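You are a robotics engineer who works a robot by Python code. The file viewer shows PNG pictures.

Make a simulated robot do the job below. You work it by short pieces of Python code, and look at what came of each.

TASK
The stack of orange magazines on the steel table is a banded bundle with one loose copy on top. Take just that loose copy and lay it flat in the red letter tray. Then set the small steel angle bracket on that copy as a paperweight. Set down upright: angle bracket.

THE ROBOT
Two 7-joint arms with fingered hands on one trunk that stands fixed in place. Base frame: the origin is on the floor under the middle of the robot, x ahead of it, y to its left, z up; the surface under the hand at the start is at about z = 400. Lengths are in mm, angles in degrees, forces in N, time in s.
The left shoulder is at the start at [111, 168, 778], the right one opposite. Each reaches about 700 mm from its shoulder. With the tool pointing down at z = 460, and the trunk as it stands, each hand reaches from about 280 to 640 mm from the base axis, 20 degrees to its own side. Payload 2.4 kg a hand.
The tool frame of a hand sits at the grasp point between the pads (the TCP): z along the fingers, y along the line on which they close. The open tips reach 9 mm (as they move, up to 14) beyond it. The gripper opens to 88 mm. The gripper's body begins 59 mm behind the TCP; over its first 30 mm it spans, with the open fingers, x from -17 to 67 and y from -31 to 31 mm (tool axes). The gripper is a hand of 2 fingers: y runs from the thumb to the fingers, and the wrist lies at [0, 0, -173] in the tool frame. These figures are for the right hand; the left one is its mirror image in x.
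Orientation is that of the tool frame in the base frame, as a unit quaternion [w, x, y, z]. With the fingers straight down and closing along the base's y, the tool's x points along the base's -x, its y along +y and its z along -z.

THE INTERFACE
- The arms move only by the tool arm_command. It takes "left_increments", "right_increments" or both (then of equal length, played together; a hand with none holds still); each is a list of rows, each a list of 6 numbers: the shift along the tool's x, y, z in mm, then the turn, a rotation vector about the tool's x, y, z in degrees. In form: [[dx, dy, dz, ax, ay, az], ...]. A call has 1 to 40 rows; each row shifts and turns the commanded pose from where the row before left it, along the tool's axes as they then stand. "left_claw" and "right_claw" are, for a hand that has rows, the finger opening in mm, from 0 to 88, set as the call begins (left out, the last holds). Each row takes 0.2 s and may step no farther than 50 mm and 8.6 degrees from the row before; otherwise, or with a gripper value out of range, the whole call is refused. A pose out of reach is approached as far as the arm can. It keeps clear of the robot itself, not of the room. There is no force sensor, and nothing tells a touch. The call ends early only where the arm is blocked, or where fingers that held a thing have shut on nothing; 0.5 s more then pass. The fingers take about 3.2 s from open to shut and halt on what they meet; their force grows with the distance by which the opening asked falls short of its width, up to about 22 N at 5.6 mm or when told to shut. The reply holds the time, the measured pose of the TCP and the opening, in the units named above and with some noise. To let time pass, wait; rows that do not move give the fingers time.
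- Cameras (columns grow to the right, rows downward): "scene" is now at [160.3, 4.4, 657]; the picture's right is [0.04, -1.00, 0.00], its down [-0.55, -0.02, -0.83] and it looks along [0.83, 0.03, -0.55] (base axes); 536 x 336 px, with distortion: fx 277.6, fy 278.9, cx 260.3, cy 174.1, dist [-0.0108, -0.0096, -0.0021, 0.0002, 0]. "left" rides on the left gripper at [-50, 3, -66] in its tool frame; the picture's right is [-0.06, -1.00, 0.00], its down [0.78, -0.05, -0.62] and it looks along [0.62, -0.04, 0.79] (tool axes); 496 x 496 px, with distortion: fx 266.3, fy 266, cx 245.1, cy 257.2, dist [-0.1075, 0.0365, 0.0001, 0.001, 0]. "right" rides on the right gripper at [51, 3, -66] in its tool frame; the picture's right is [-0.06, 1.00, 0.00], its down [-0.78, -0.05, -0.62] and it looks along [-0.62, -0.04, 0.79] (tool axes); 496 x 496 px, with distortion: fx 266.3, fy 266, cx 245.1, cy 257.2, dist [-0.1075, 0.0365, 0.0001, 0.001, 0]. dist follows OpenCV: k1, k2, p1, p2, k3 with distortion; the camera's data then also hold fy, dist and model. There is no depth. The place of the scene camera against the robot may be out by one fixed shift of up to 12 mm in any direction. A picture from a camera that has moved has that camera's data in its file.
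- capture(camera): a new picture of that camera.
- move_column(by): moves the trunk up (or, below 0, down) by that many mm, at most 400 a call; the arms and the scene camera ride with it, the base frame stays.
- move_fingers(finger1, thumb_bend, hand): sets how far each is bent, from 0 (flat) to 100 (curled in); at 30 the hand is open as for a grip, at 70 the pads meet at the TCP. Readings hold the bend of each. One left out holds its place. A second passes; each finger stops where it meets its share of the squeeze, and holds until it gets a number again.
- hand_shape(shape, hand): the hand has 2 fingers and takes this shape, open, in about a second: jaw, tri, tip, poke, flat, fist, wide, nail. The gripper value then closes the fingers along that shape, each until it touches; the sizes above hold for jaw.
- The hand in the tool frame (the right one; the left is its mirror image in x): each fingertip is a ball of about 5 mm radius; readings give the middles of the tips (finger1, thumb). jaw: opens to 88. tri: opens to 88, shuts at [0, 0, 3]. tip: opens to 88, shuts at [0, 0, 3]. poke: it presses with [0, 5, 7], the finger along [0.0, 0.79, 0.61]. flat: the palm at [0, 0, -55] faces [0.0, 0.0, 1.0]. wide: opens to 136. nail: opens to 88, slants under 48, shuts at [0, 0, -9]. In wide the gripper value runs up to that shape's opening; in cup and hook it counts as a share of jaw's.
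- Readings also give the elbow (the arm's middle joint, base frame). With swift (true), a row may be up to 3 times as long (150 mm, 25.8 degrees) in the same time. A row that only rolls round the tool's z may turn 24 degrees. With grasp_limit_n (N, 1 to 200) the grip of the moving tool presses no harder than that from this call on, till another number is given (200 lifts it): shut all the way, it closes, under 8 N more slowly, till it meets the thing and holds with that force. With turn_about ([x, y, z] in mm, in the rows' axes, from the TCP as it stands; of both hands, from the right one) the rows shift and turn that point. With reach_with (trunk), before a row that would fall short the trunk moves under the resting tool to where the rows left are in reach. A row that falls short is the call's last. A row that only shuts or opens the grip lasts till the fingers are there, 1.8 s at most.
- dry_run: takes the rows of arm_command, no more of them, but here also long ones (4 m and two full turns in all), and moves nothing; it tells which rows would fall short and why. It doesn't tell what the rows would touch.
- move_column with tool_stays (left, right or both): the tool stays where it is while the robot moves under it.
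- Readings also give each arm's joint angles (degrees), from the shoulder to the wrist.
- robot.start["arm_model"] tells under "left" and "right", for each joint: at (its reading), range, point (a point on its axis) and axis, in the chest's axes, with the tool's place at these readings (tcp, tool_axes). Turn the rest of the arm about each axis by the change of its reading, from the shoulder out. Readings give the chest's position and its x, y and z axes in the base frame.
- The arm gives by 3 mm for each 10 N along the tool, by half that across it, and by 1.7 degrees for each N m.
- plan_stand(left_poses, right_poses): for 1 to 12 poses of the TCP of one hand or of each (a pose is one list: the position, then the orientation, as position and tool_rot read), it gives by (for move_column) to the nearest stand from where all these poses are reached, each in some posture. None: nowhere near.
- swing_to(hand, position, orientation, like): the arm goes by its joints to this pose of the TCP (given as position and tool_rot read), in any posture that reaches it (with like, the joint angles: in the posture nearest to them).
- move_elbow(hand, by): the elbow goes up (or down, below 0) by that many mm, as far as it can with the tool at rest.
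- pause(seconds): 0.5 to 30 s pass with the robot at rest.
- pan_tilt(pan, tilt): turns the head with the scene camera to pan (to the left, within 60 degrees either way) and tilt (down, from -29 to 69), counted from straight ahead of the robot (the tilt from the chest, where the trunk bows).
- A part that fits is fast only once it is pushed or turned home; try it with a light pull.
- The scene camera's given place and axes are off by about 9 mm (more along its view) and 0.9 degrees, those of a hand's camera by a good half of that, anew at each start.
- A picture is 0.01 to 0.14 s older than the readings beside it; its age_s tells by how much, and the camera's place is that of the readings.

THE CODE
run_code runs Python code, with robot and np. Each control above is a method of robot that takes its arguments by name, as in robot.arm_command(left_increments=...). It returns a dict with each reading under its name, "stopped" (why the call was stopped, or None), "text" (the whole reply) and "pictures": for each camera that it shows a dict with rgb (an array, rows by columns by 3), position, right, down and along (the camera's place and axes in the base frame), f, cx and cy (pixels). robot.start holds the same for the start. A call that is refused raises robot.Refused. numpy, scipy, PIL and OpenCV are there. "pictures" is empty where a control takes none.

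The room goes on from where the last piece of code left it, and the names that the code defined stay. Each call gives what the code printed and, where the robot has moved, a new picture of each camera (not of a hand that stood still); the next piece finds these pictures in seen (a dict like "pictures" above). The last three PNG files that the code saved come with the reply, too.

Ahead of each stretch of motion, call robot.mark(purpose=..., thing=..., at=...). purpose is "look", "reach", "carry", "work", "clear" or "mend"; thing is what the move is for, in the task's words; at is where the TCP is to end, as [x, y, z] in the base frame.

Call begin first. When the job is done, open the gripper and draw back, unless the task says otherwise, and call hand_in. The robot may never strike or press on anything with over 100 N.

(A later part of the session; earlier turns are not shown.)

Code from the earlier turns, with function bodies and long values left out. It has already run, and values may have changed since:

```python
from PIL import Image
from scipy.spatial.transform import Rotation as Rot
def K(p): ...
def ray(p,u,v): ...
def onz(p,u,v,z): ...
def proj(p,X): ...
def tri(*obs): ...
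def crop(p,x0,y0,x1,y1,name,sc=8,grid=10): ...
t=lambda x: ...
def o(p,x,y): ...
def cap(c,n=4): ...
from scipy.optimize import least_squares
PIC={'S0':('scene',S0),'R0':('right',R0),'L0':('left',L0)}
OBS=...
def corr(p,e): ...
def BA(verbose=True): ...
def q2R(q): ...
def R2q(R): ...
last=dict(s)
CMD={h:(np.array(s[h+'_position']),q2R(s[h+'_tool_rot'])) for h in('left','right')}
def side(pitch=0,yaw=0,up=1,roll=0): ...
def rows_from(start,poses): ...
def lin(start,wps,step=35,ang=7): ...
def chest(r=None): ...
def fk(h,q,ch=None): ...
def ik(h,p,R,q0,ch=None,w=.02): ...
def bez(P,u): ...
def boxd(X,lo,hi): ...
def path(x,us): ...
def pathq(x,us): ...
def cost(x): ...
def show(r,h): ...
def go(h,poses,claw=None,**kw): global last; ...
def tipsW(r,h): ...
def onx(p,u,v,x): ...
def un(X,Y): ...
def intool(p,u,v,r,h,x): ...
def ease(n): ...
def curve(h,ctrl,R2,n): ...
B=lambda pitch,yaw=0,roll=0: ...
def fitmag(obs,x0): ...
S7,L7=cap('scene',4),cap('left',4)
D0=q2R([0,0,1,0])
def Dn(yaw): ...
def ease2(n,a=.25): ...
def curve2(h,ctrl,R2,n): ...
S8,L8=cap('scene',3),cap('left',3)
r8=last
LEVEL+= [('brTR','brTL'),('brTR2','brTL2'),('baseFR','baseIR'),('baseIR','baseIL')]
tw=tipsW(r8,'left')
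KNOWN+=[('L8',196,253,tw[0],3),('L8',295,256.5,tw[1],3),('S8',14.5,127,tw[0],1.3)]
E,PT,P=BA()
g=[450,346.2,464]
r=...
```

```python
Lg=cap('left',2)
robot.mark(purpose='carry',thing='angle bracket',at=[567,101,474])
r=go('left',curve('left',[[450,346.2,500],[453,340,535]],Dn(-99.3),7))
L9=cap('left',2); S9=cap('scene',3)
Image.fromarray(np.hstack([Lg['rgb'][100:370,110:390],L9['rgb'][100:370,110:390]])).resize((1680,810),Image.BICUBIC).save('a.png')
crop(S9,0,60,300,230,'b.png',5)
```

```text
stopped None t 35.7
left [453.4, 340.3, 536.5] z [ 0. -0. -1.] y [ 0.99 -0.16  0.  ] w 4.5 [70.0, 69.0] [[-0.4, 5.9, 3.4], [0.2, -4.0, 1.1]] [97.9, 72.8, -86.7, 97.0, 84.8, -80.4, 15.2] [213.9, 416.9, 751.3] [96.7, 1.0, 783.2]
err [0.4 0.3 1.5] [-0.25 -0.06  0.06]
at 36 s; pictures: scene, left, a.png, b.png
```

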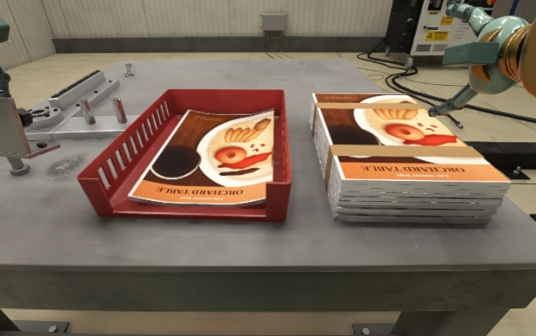

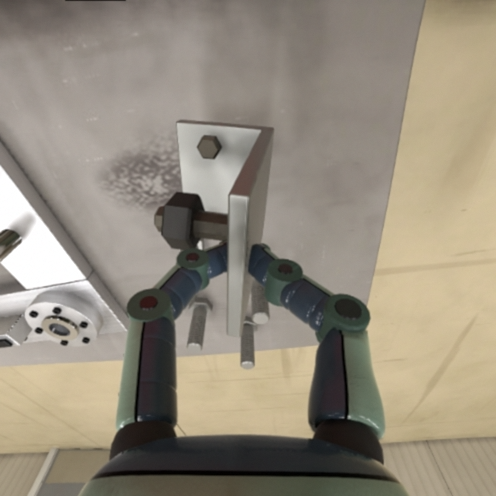

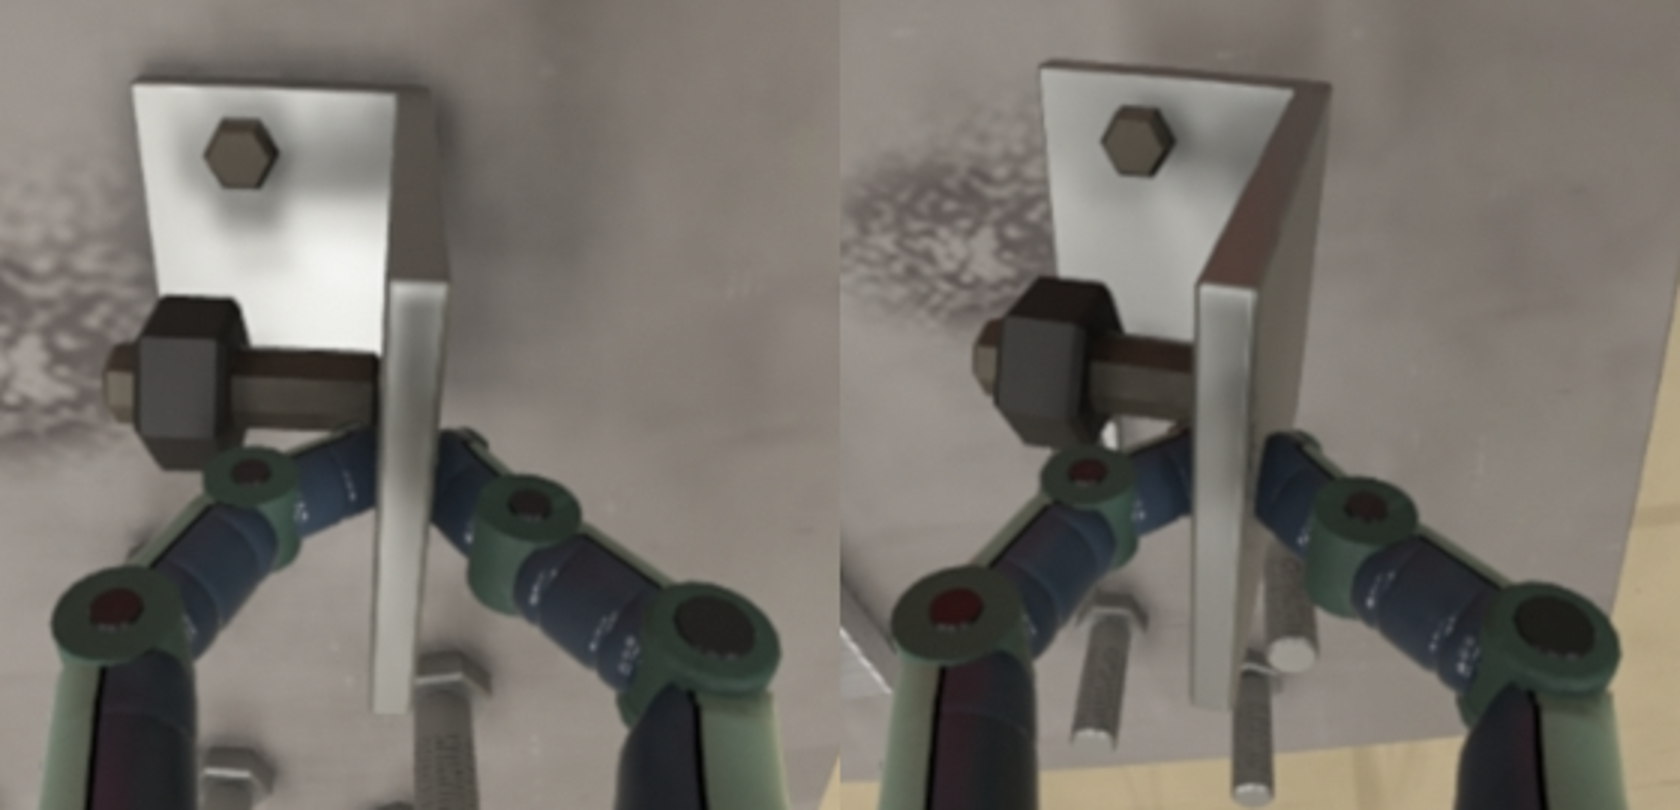

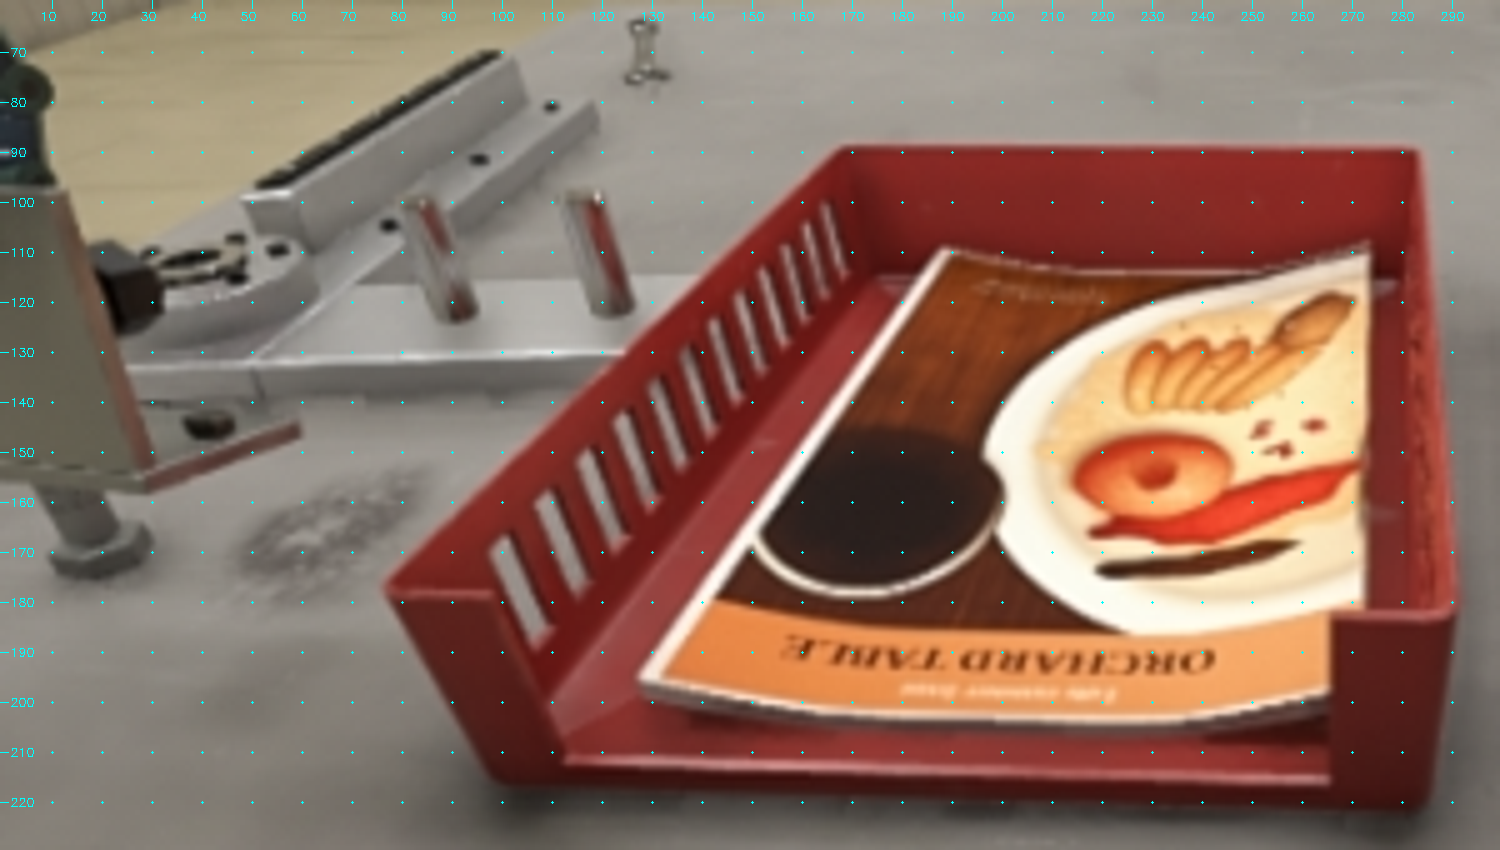

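```python
M0={k:PT[k].copy() for k in('cNL','cNLo','cOr','cFL','cFR','pod1','plate')}; M0['cNR']=np.array([367,-265.5,485]); C0=np.array([367,-169.5,467.5])
Ps=corr(S9,E[0]); Pl7=corr(L7,E[2])
xm=fitmag([(Ps,'cNL',127,195.3),(Ps,'cFL',187.8,109),(Ps,'cFR',273.5,107.7),(Ps,'pod1',259.5,168),(Pl7,'cNL',245.7,88.5),(Pl7,'cNR',384.3,100.7),(Pl7,'pod1',388.5,30)],[432,100,410,0,0,0])
G0=np.array([449.1,345.7,465.3])
def fitbr(obs,x0):
    def f(x):
        R=Rot.from_euler('ZYX',x[3:],degrees=True)*Rot.from_euler('z',9.3,degrees=True)
        return np.concatenate([proj(p,x[:3]+R.apply(PT[k]-G0))[0]-[u,v] for p,k,u,v in obs])
    so=least_squares(f,x0); x=so.x; R=Rot.from_euler('ZYX',x[3:],degrees=True)*Rot.from_euler('z',9.3,degrees=True)
    foot=x[:3]+R.apply(np.array([[442.6,315.6,402.8],[489.1,308.1,402.8],[499,370,402.8],[452.9,377.4,402.8]])-G0)
    print('grip pt',x[:3],'yaw,pitch,roll',x[3:],'res',so.fun.round(1)); print(foot); return x,foot
c3=lambda X,Y,k=0:(110+t(X-840*k),100+t(Y))
Pg=corr(Lg,E[2]); P9=corr(L9,E[2])
fitbr([(Pg,'baseFR',*c3(132,84)),(Pg,'baseIR',*c3(396,94)),(Pg,'brTR2',*c3(391,281)),(Pg,'brTR',*c3(448,282)),(Pg,'brTL2',*c3(372,712)),(Pg,'brTL',*c3(408,713)),(Pg,'brBolt',*c3(240,155))],[449,346,465,-9,0,0])
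fitbr([(P9,'baseFR',*c3(1040,68,1)),(P9,'baseIR',*c3(1295,91,1)),(P9,'brTR2',*c3(1199,286,1)),(P9,'brTR',*c3(1255,289,1)),(P9,'brTL2',*c3(1194,706,1)),(P9,'brTL',*c3(1231,708,1)),(P9,'brBolt',*c3(1136,143,1)),(Ps,'brTR',9.5,98),(Ps,'brBR',28.7,157.8),(Ps,'baseFR',59,143.7)],[453,340,536,-9,0,0])
pp=curve2('left',[[460,325,570],[560,130,590],[578,100,560],[578,100,495]],Dn(-92),14)
for a,A in pp: print(a.round(0))
rr=robot.dry_run(left_increments=rows_from(CMD['left'],pp)); print(rr['text'])
if 'every row is in reach' in rr['text']:
    robot.mark(purpose='carry',thing='angle bracket',at=[570,100,474])
    r=go('left',pp)
    L10=cap('left',2); S10=cap('scene',3)
    crop(L10,130,100,330,350,'a.png',5); crop(S10,140,70,280,200,'b.png',8)
```

```text
near mid [434.52 100.98 407.47] yaw,pitch,roll [ 0.21 -0.02  0.15] far mid [747.01 102.13 407.56] res [-0.2  0.1  0.  -0.1 -0.3  0.1 -0.2 -0.1 -0.  -0.5  0.5 -1.1  0.1  1.3]
grip pt [448.32 347.21 464.91] yaw,pitch,roll [-9.38  0.21 -0.17] res [-0.2 -0.3  0.3 -0.4 -0.2 -0.1  0.3  0.1  0.1 -0.1 -0.3 -0.1 -0.1  1. ]
[[441.51 316.97 402.51]
 [488.   309.41 402.34]
 [497.99 371.29 402.15]
 [451.9  378.76 402.32]]
grip pt [453.48 340.92 536.23] yaw,pitch,roll [-9.23 10.17 -1.68] res [-0.2  0.  -0.1 -0.8 -0.5 -0.7  0.2  0.2  0.5 -1.1 -0.7  0.2 -0.1  1.  -2.   0.1 -1.3 -0.6 -0.9 -0.6]
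[[436.02 310.76 475.9 ]
 [481.79 303.43 467.58]
 [491.3  365.37 465.81]
 [445.92 372.6  474.06]]
[453. 339. 537.]
[456. 334. 542.]
[463. 319. 550.]
[479. 289. 560.]
[497. 254. 566.]
[516. 217. 569.]
[534. 182. 568.]
[550. 153. 563.]
[562. 129. 554.]
[571. 113. 541.]
[576. 104. 523.]
[578. 101. 508.]
[578. 100. 498.]
[578. 100. 495.]
every row is in reach
left fingertips at the last pose, as now bent (base frame): [[584.0, 100.0, 493.0], [574.0, 100.0, 495.0]]
stopped stopped in row 8 (left hand): the held thing left the tool; the commanded pose is now the measured one t 37.6
left [540.3, 169.3, 567.4] z [-0. -0. -1.] y [ 1.   -0.09  0.  ] w 0.0 [70.0, 70.0] [[0.0, 4.6, 5.2], [0.0, -2.3, 2.4]] [104.1, 39.6, -85.4, 82.6, 84.1, -88.7, 37.5] [336.7, 319.3, 750.7] [97.0, 0.4, 783.2]
err [-37.7  69.3  72.4] [-0.16  0.   -3.27]
time: 37.6
left_position: [540.3, 169.3, 567.4]
left_tool_rot: [0.001, 0.739, 0.674, -0.001]
left_gripper_width: 0.0
left_shape: jaw
left_bend: [70.0, 70.0]
left_fingertips: [[0.0, 4.6, 5.2], [0.0, -2.3, 2.4]]
left_joint angles: [104.1, 39.6, -85.4, 82.6, 84.1, -88.7, 37.5]
left_elbow: [336.7, 319.3, 750.7]
right_position: [463.5, -171.5, 580.7]
right_tool_rot: [0.426, -0.565, 0.566, -0.422]
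right_gripper_width: 86.7
right_shape: jaw
right_bend: [30.0, 31.0]
right_fingertips: [[0.5, 49.1, 3.0], [0.7, -48.7, 2.7]]
right_joint angles: [54.4, 64.1, -69.3, 138.9, -23.6, -71.0, -91.3]
right_elbow: [196.9, -400.3, 663.0]
left joints allow a turn about the tool's z of: [210.0, -130.0]
trunk travel left (down, up): [-13.0, 837.0]
chest position: [97.0, 0.4, 783.2]
chest axes: [[0.9277, 0.0002, -0.3733], [-0.0001, 1.0, 0.0003], [0.3733, -0.0002, 0.9277]]
head pan, tilt: [2.2, 33.3]
stopped in row 8 (left hand): the held thing left the tool; the commanded pose is now the measured one
at 38 s; pictures: scene, left, a.png, b.png
```

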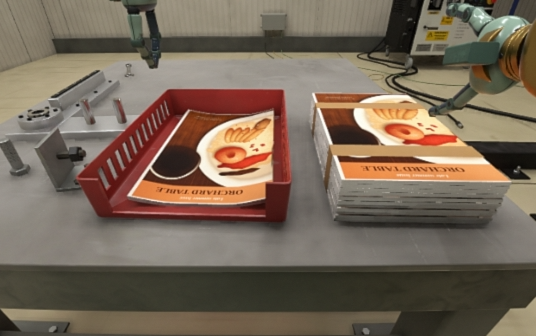

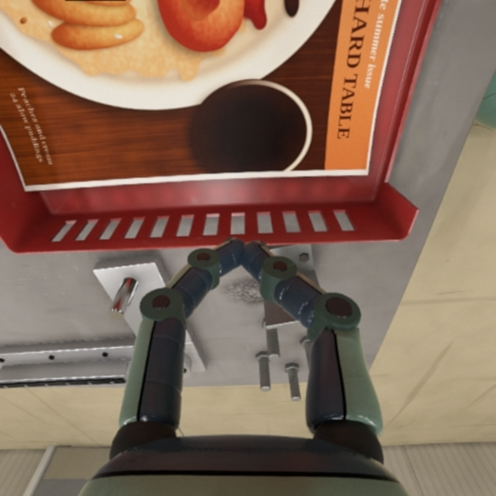

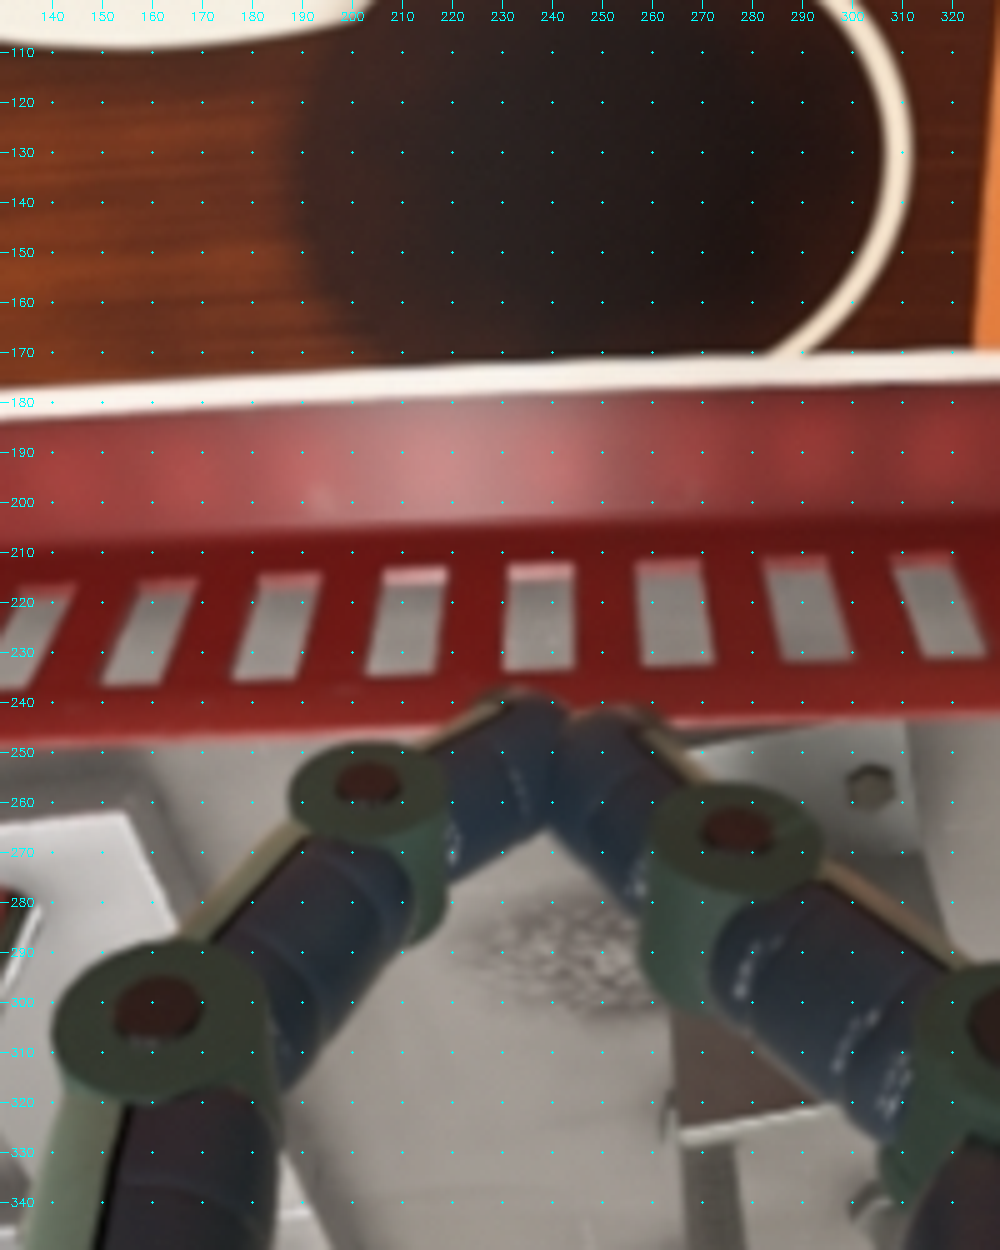

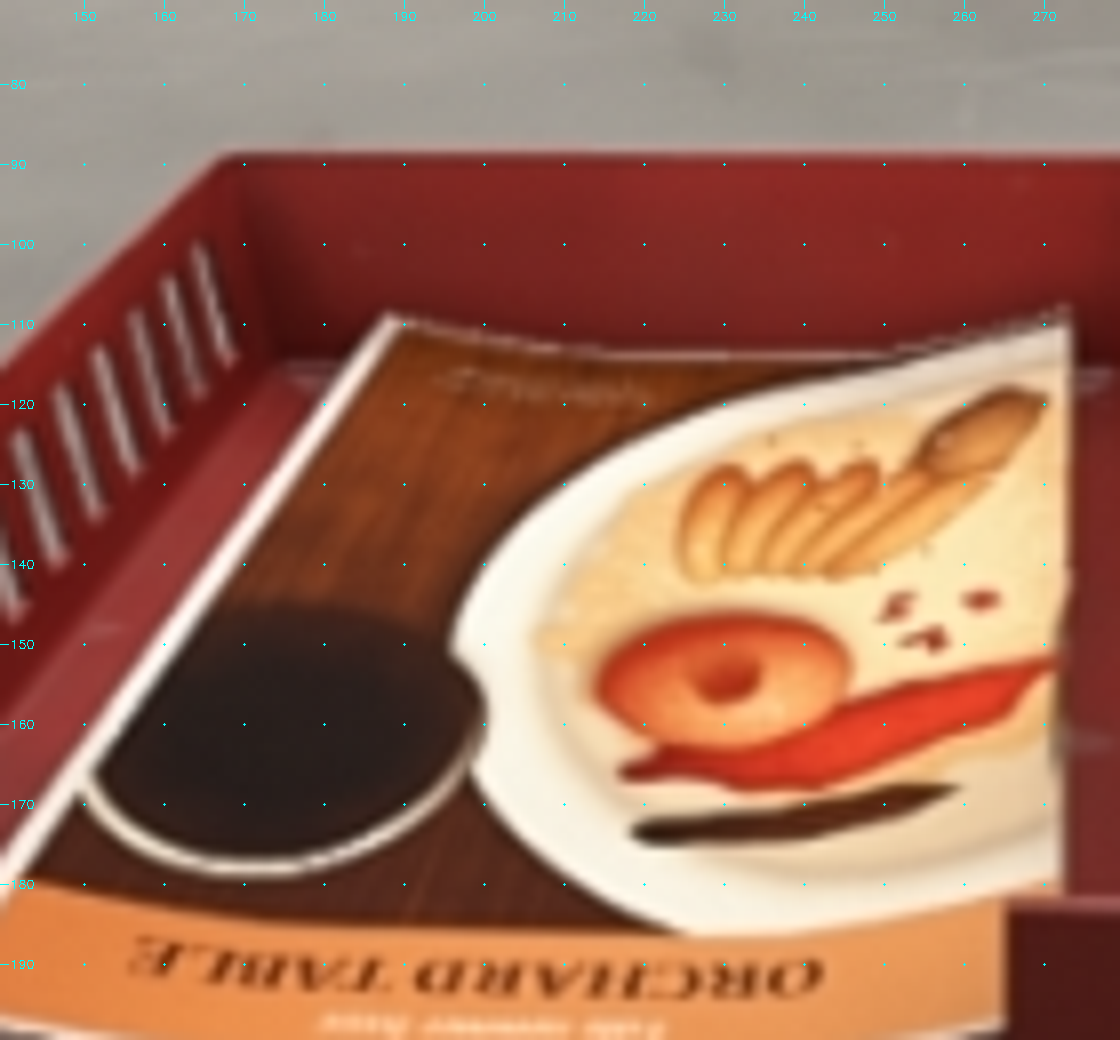

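```python
S10,L10,R10=cap('scene',6),cap('left',5),cap('right',4); r10=last
crop(S10,0,110,120,210,'a.png',11)
crop(L10,215,225,345,410,'b.png',7)
crop(R10,280,380,420,496,'c.png',8)
```

```text
at 38 s; pictures: a.png, b.png, c.png
```

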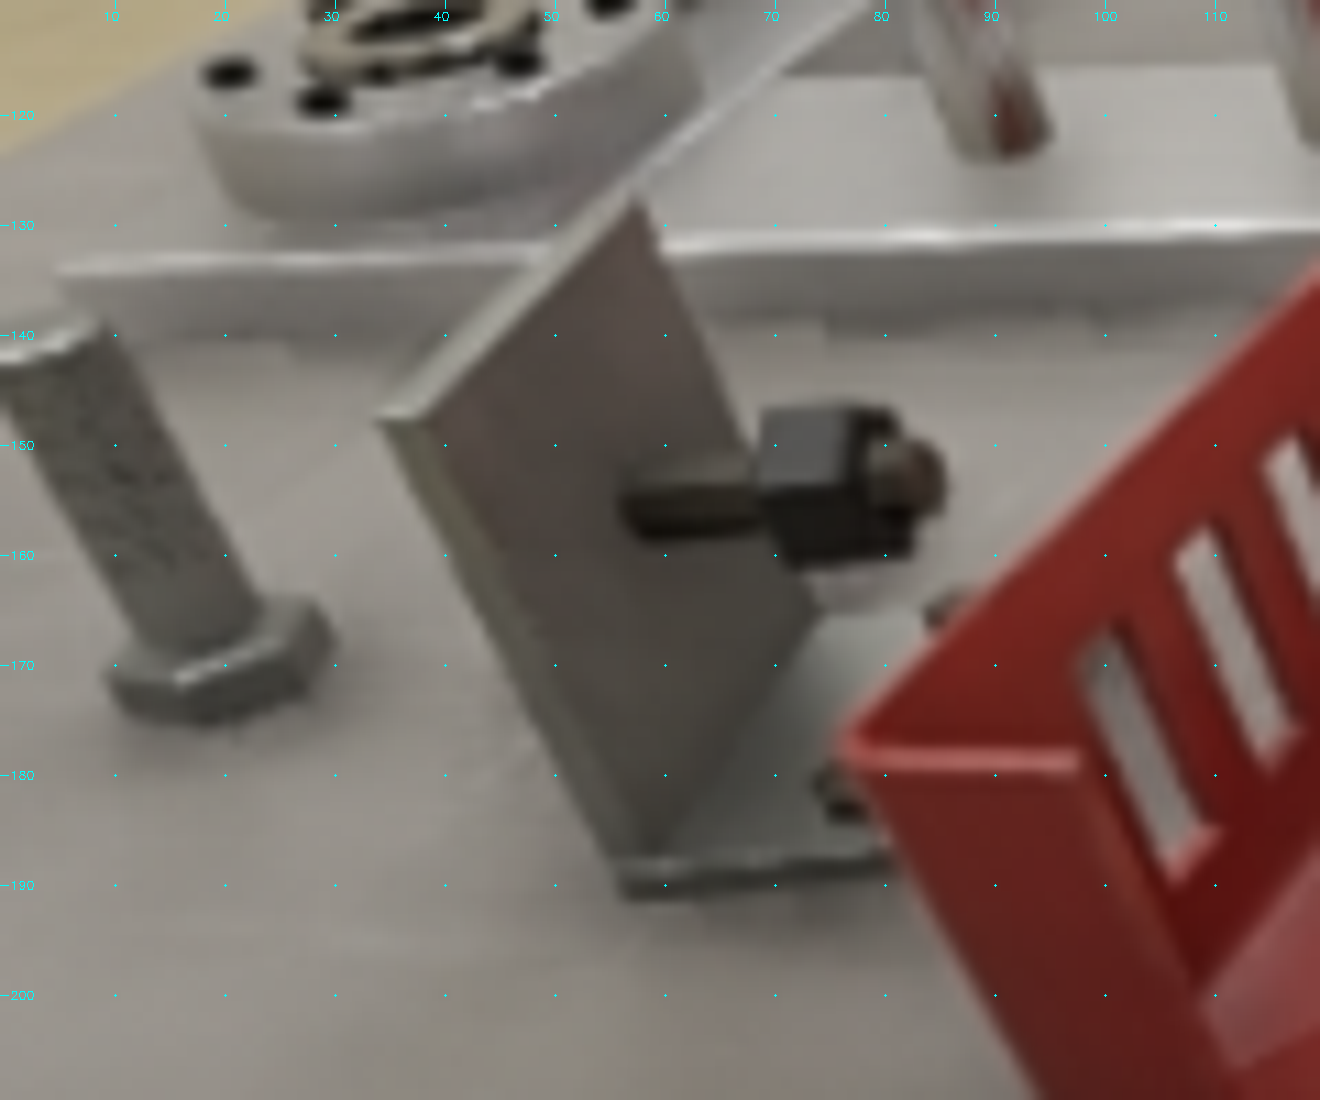

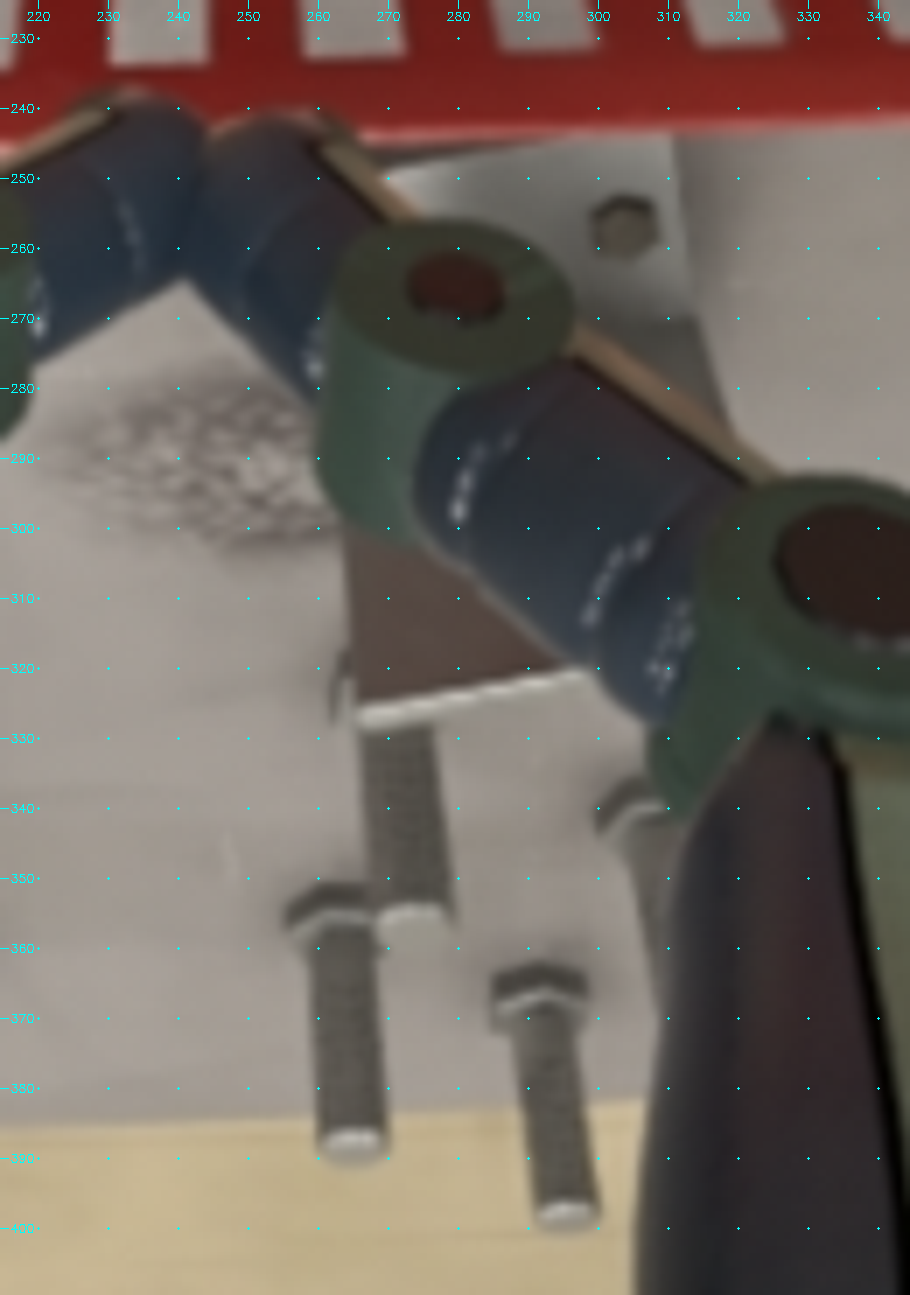

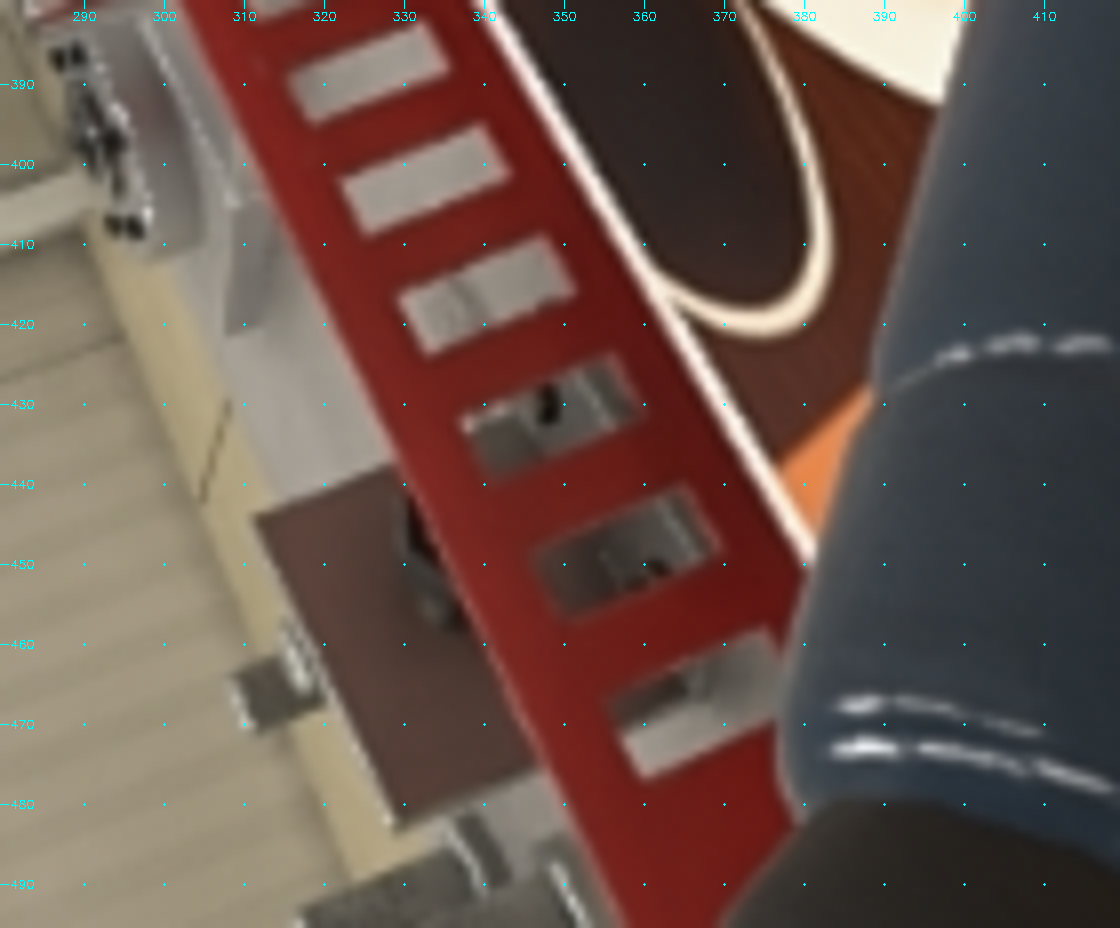

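```python
Ps,Pl,Pr=corr(S10,E[0]),corr(L10,E[2]),corr(R10,E[1])
xb,foot=fitbr([(Ps,'brTR',33.5,147.3),(Ps,'brTR2',38,147.7),(Ps,'brTL2',57.7,127.3),(Ps,'brBR',56.3,191.7),(Ps,'baseIL',74,165.5),(Ps,'baseIR',60,187.7),(Pl,'brTL2',265.5,325.5),(Pl,'brTL',265.7,328.7),(Pl,'brBolt',304,258),(Pr,'brTL2',311.3,444),(Pr,'brTR2',329,483)],[490,320,465,-83,0,0])
# bracket frame: origin at the middle of the plate's inner face
O=(PT['brTR2']+PT['brTL2'])/2; O[2]=0; Rb=Rot.from_euler('z',-9.3,degrees=True)
tob=lambda X:Rb.inv().apply(X-O)
for k in('brTR','brTR2','brTL','baseFR','nutFL','nutFR','nutNR'): print(k,tob(PT[k]))
def midplane(p,u,v,O=O,Rb=Rb):
    o_,d=ray(p,u,v); o_=Rb.inv().apply(o_-O); d=Rb.inv().apply(d); return o_,d,o_-d*o_[1]/d[1]
for p,a in[(P['L8'],(217,186)),(P['L8'],(217,196)),(P['L8'],(217,206)),(P['L8'],(165,194)),(P['L8'],(195,205.5)),(Pg,c3(305,349)),(Pg,c3(305,388)),(Pg,c3(305,427))]: print(midplane(p,*a)[2])
Rn=Rot.from_euler('z',xb[3],degrees=True); On=xb[:3]+(Rn*Rb.inv()).apply(O-G0); On[2]=0; print('On',On)
for a in[(62,151.7),(62,155.2),(62,158.7),(85.5,153)]: print(midplane(Ps,*a,On,Rn)[2])
print('bolt 1',onz(Ps,19,170,406),onz(P['L0'],t(212),t(30),406))
```

```text
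grip pt [492.73 326.12 465.53] yaw,pitch,roll [-77.91  -0.16  -0.52] res [ 1.   0.2  0.5 -0.7  0.6  0.4 -0.1 -0.6  1.7  0.6 -0.6  0.8 -0.8  1.6  0.3  1.2  0.8  0.8  1.3  0.4  1.8 -0.2]
[[461.82 320.9  403.3 ]
 [471.8  274.87 403.43]
 [533.05 288.23 402.87]
 [523.12 333.86 402.74]]
brTR [ -4.93 -31.49 474.38]
brTR2 [  0.13 -31.46 474.64]
brTL [ -4.86  31.07 474.79]
baseFR [ 42.05 -31.46 406.49]
nutFL [ 31.4    0.28 456.19]
nutFR [ 31.14 -11.54 451.49]
nutNR [ 21.35 -11.15 450.02]
[ 11.89   0.   430.  ]
[ 10.75   0.   443.43]
[  9.77   0.   455.12]
[ 39.47   0.   443.97]
[ 21.07   0.   455.75]
[ 11.12   0.   434.37]
[ 10.04   0.   445.07]
[  9.11  -0.   454.33]
On [494.26 322.91   0.  ]
[  7.95   0.   449.83]
[  5.81   0.   444.13]
[  3.63   0.   438.35]
[ 39.02   0.   444.53]
bolt 1 [510.13 416.89 406.  ] [509.6  418.02 406.  ]
at 38 s; pictures: none, as the robot has not moved
```

```python
Rh=Rn*Rot.from_euler('y',6,degrees=True)*D0
bp=lambda x,y,z:On+Rn.apply([x,y,z])
pp=curve2('left',[bp(25,0,560),bp(14,0,487)],Rh,9)
rr=robot.dry_run(left_increments=rows_from(CMD['left'],pp+[(bp(7.5,0,437),Rh),(bp(7.5,0,545),Rh),([575,100,545],Rh),([575,100,445],Rh)])); print(rr['text'])
if 'every row is in reach' in rr['text']:
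    robot.mark(purpose='mend',thing='angle bracket',at=[float(v) for v in bp(7.5,0,437).round()])
    r=go('left',pp,28)
    S11,L11,R11=cap('scene',4),cap('left',3),cap('right',3); r11=last
    crop(L11,150,130,340,320,'a.png',7); crop(S11,10,70,120,200,'b.png',9)
```

```text
every row is in reach
left fingertips at the last pose, as now bent (base frame): [[579.0, 102.0, 439.0], [573.0, 100.0, 441.0]]
stopped None t 40.2
left [498.6, 310.6, 485.8] z [-0.02  0.1  -0.99] y [ 0.98  0.21 -0.  ] w 29.9 [57.0, 56.0] [[0.0, 20.0, 2.2], [-0.3, -19.8, 3.8]] [94.5, 57.2, -89.4, 83.9, 77.3, -78.9, 40.6] [273.8, 378.7, 729.2] [96.6, 0.7, 783.6]
err [ 1.41  1.38 -1.2 ] [-0.13  0.01 -0.22]
at 40 s; pictures: scene, left, a.png, b.png
```

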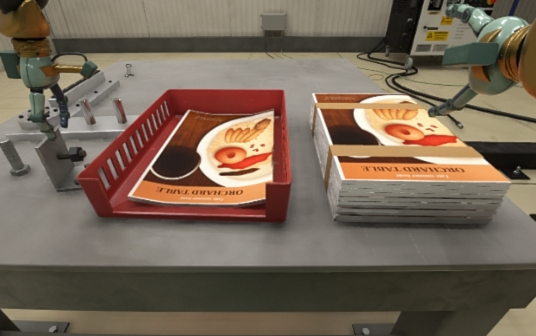

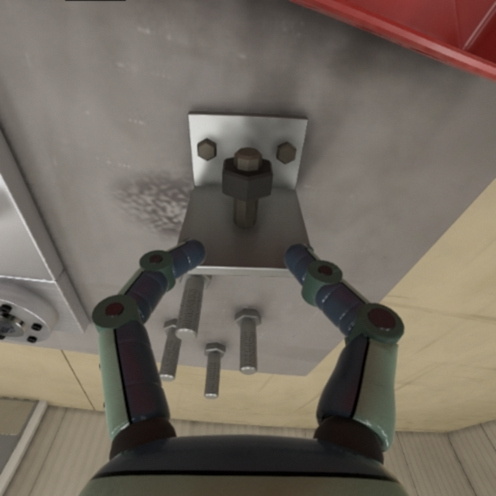

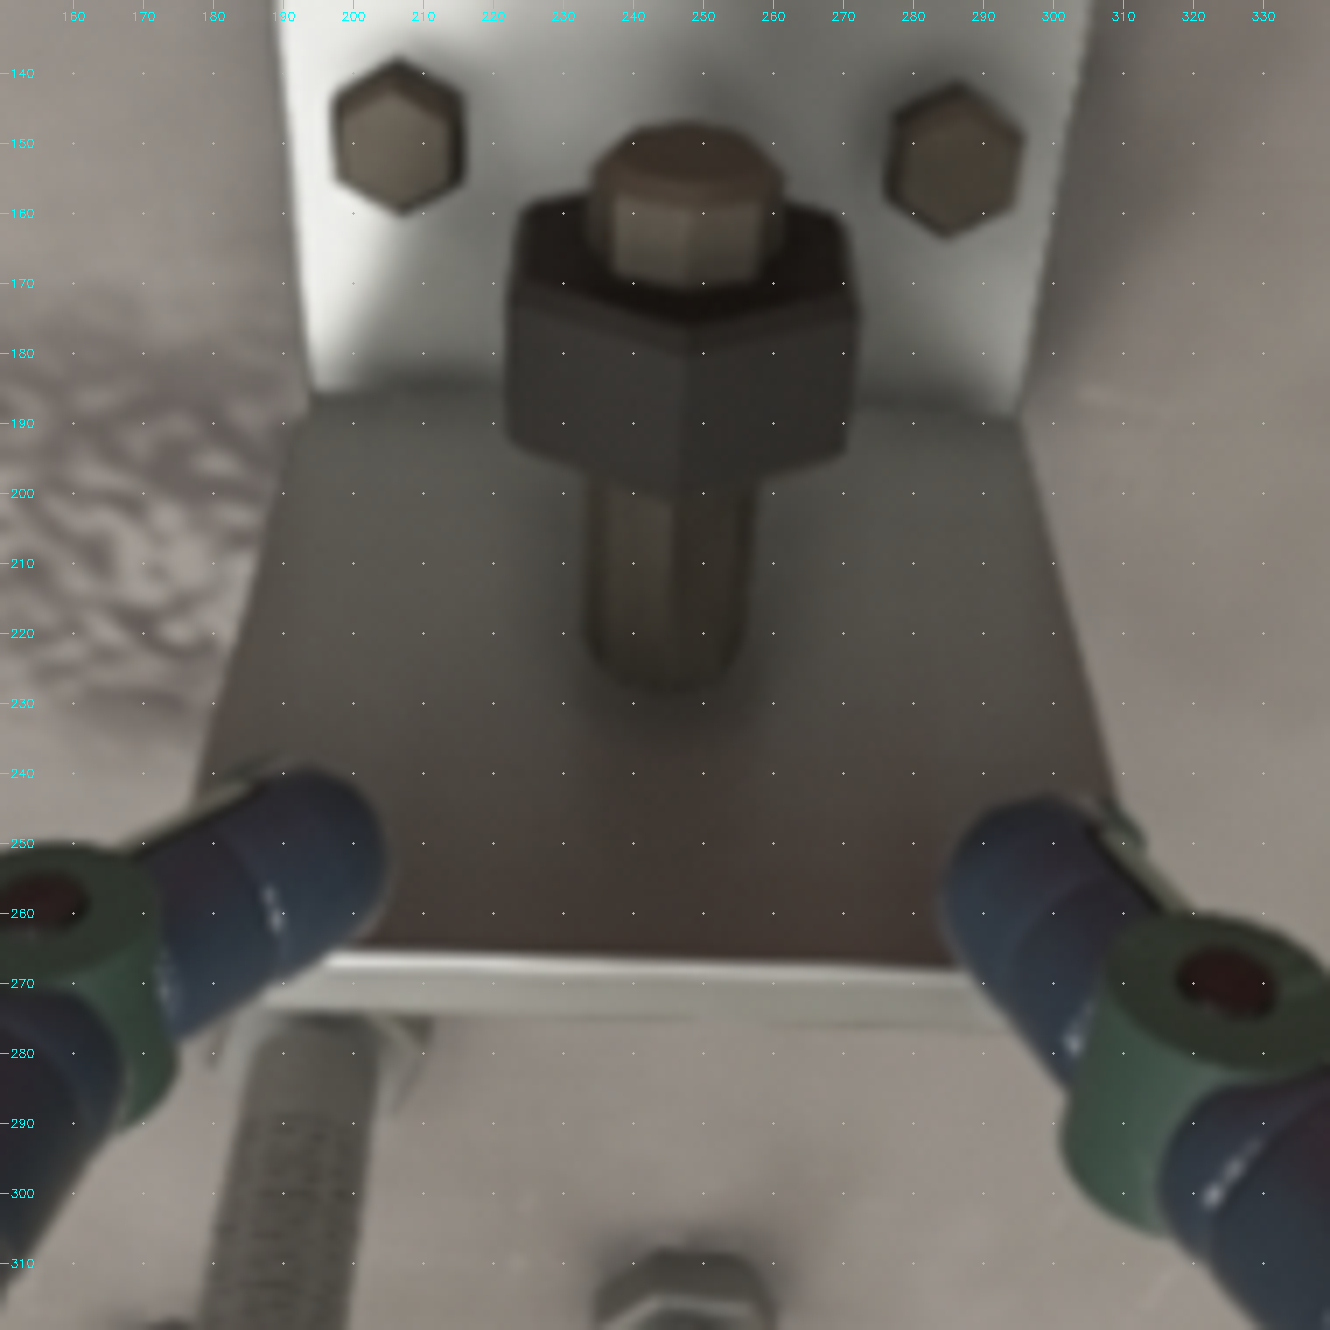

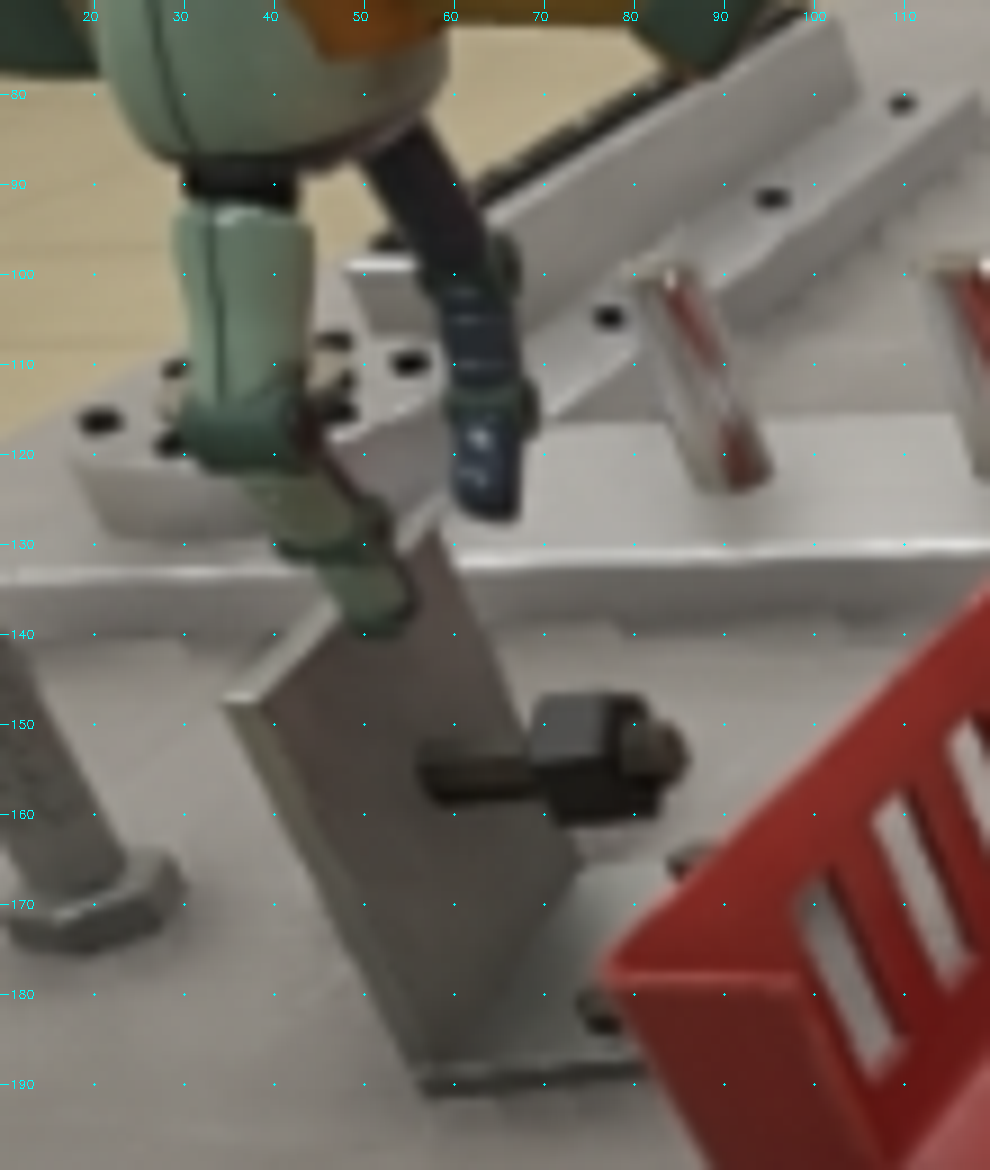

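```python
Ps,Pl,Pr=corr(S11,E[0]),corr(L11,E[2]),corr(R11,E[1])
print('tips in scene',proj(Ps,tipsW(r11,'left')),'in hand cam',proj(Pl,tipsW(r11,'left')))
obsL=[(Pl,'baseFR',307.5,118.5),(Pl,'baseIR',295.3,189.3),(Pl,'baseIL',194.3,185.7),(Pl,'brBolt',285.5,154.3),(Pl,'nutFL',248,180),(Pl,'nutFR',272.3,175.5),(Pl,'nutNR',270.3,194)]
obsS=[(Ps,'brTR',33.8,147.3),(Ps,'brTR2',38.3,147.7),(Ps,'brTL2',58,127.3),(Ps,'brBR',56.5,191.7),(Ps,'baseIL',74.3,165.5),(Ps,'baseIR',60.2,187.7)]
fitbr(obsL,xb); xb,foot=fitbr(obsL+obsS,xb)
Rn=Rot.from_euler('z',xb[3],degrees=True); On=xb[:3]+(Rn*Rb.inv()).apply(O-G0); On[2]=0; print('On',On)
ton=lambda X:Rn.inv().apply(X-On)
print('plate top edge',[ton(onz(Pl,*a,474.6)) for a in[(200,265.3),(285,268.3),(245,275)]])
print('stud sides',[ton(onz(Pl,*a,444)) for a in[(233.3,210),(257,210)]])
print('tcp',ton(np.array(r11['left_position'])), 'tips by scene',ton(onz(Ps,63.8,123.5,483)),ton(onz(Ps,51.5,135.8,483)))
```

```text
tips in scene [[ 62.75 124.33]
 [ 51.25 137.35]] in hand cam [[187.03 257.6 ]
 [296.86 258.68]]
grip pt [492.51 329.33 462.63] yaw,pitch,roll [-76.97   0.74   0.26] res [-0.7  0.8  0.1 -0.4  0.2 -0.2  0.1 -0.4 -2.  -0.4  1.9  0.3  0.5  0.3]
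[[462.3  324.76 400.02]
 [473.03 278.9  399.41]
 [534.05 293.27 399.7 ]
 [523.37 338.72 400.3 ]]
grip pt [493.13 328.1  465.16] yaw,pitch,roll [-77.14   0.81   0.36] res [-0.1 -0.1  0.2 -0.  -1.3 -0.1  0.3 -0.8 -2.5 -0.4  2.1  0.2  0.5  0.7  0.6  0.8  0.2 -0.  -0.6  0.5 -1.1 -0.5 -0.1  0.4 -1.5  1. ]
[[462.99 323.71 402.5 ]
 [473.58 277.82 401.84]
 [534.64 292.   402.23]
 [524.11 337.48 402.89]]
On [494.7 324.9   0. ]
plate top edge [array([  1.63,  18.19, 474.6 ]), array([  1.23, -17.42, 474.6 ]), array([ -3.66,  -0.77, 474.6 ])]
stud sides [array([  8.7 ,   5.46, 444.  ]), array([  9.13,  -5.95, 444.  ])]
tcp [ 14.81   0.62 485.8 ] tips by scene [ 14.49  25.14 483.  ] [ 13.94 -16.36 483.  ]
at 40 s; pictures: none, as the robot has not moved
```

```python
Rh=Rn*Rot.from_euler('y',6,degrees=True)*D0
robot.mark(purpose='mend',thing='angle bracket',at=[float(v) for v in bp(8.8,0,436).round()])
r=go('left',curve('left',[bp(11,-.5,455),bp(8.8,-.5,436)],Rh,6))
print(ton(np.array(r['left_position'])))
S12,L12=cap('scene',4),cap('left',3)
crop(L12,130,110,360,400,'a.png',4); crop(S12,10,90,120,200,'b.png',9)
```

```text
stopped None t 41.6
left [497.2, 317.3, 434.9] z [-0.03  0.11 -0.99] y [ 0.97  0.22 -0.  ] w 29.9 [57.0, 56.0] [[0.0, 20.0, 2.2], [-0.3, -19.8, 3.8]] [88.3, 53.9, -90.1, 76.8, 75.1, -72.3, 39.4] [278.7, 369.7, 705.5] [96.6, 0.7, 783.6]
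err [ 1.03  1.09 -1.1 ] [0.26 0.25 0.08]
[  7.97   0.74 434.9 ]
at 42 s; pictures: scene, left, a.png, b.png
```

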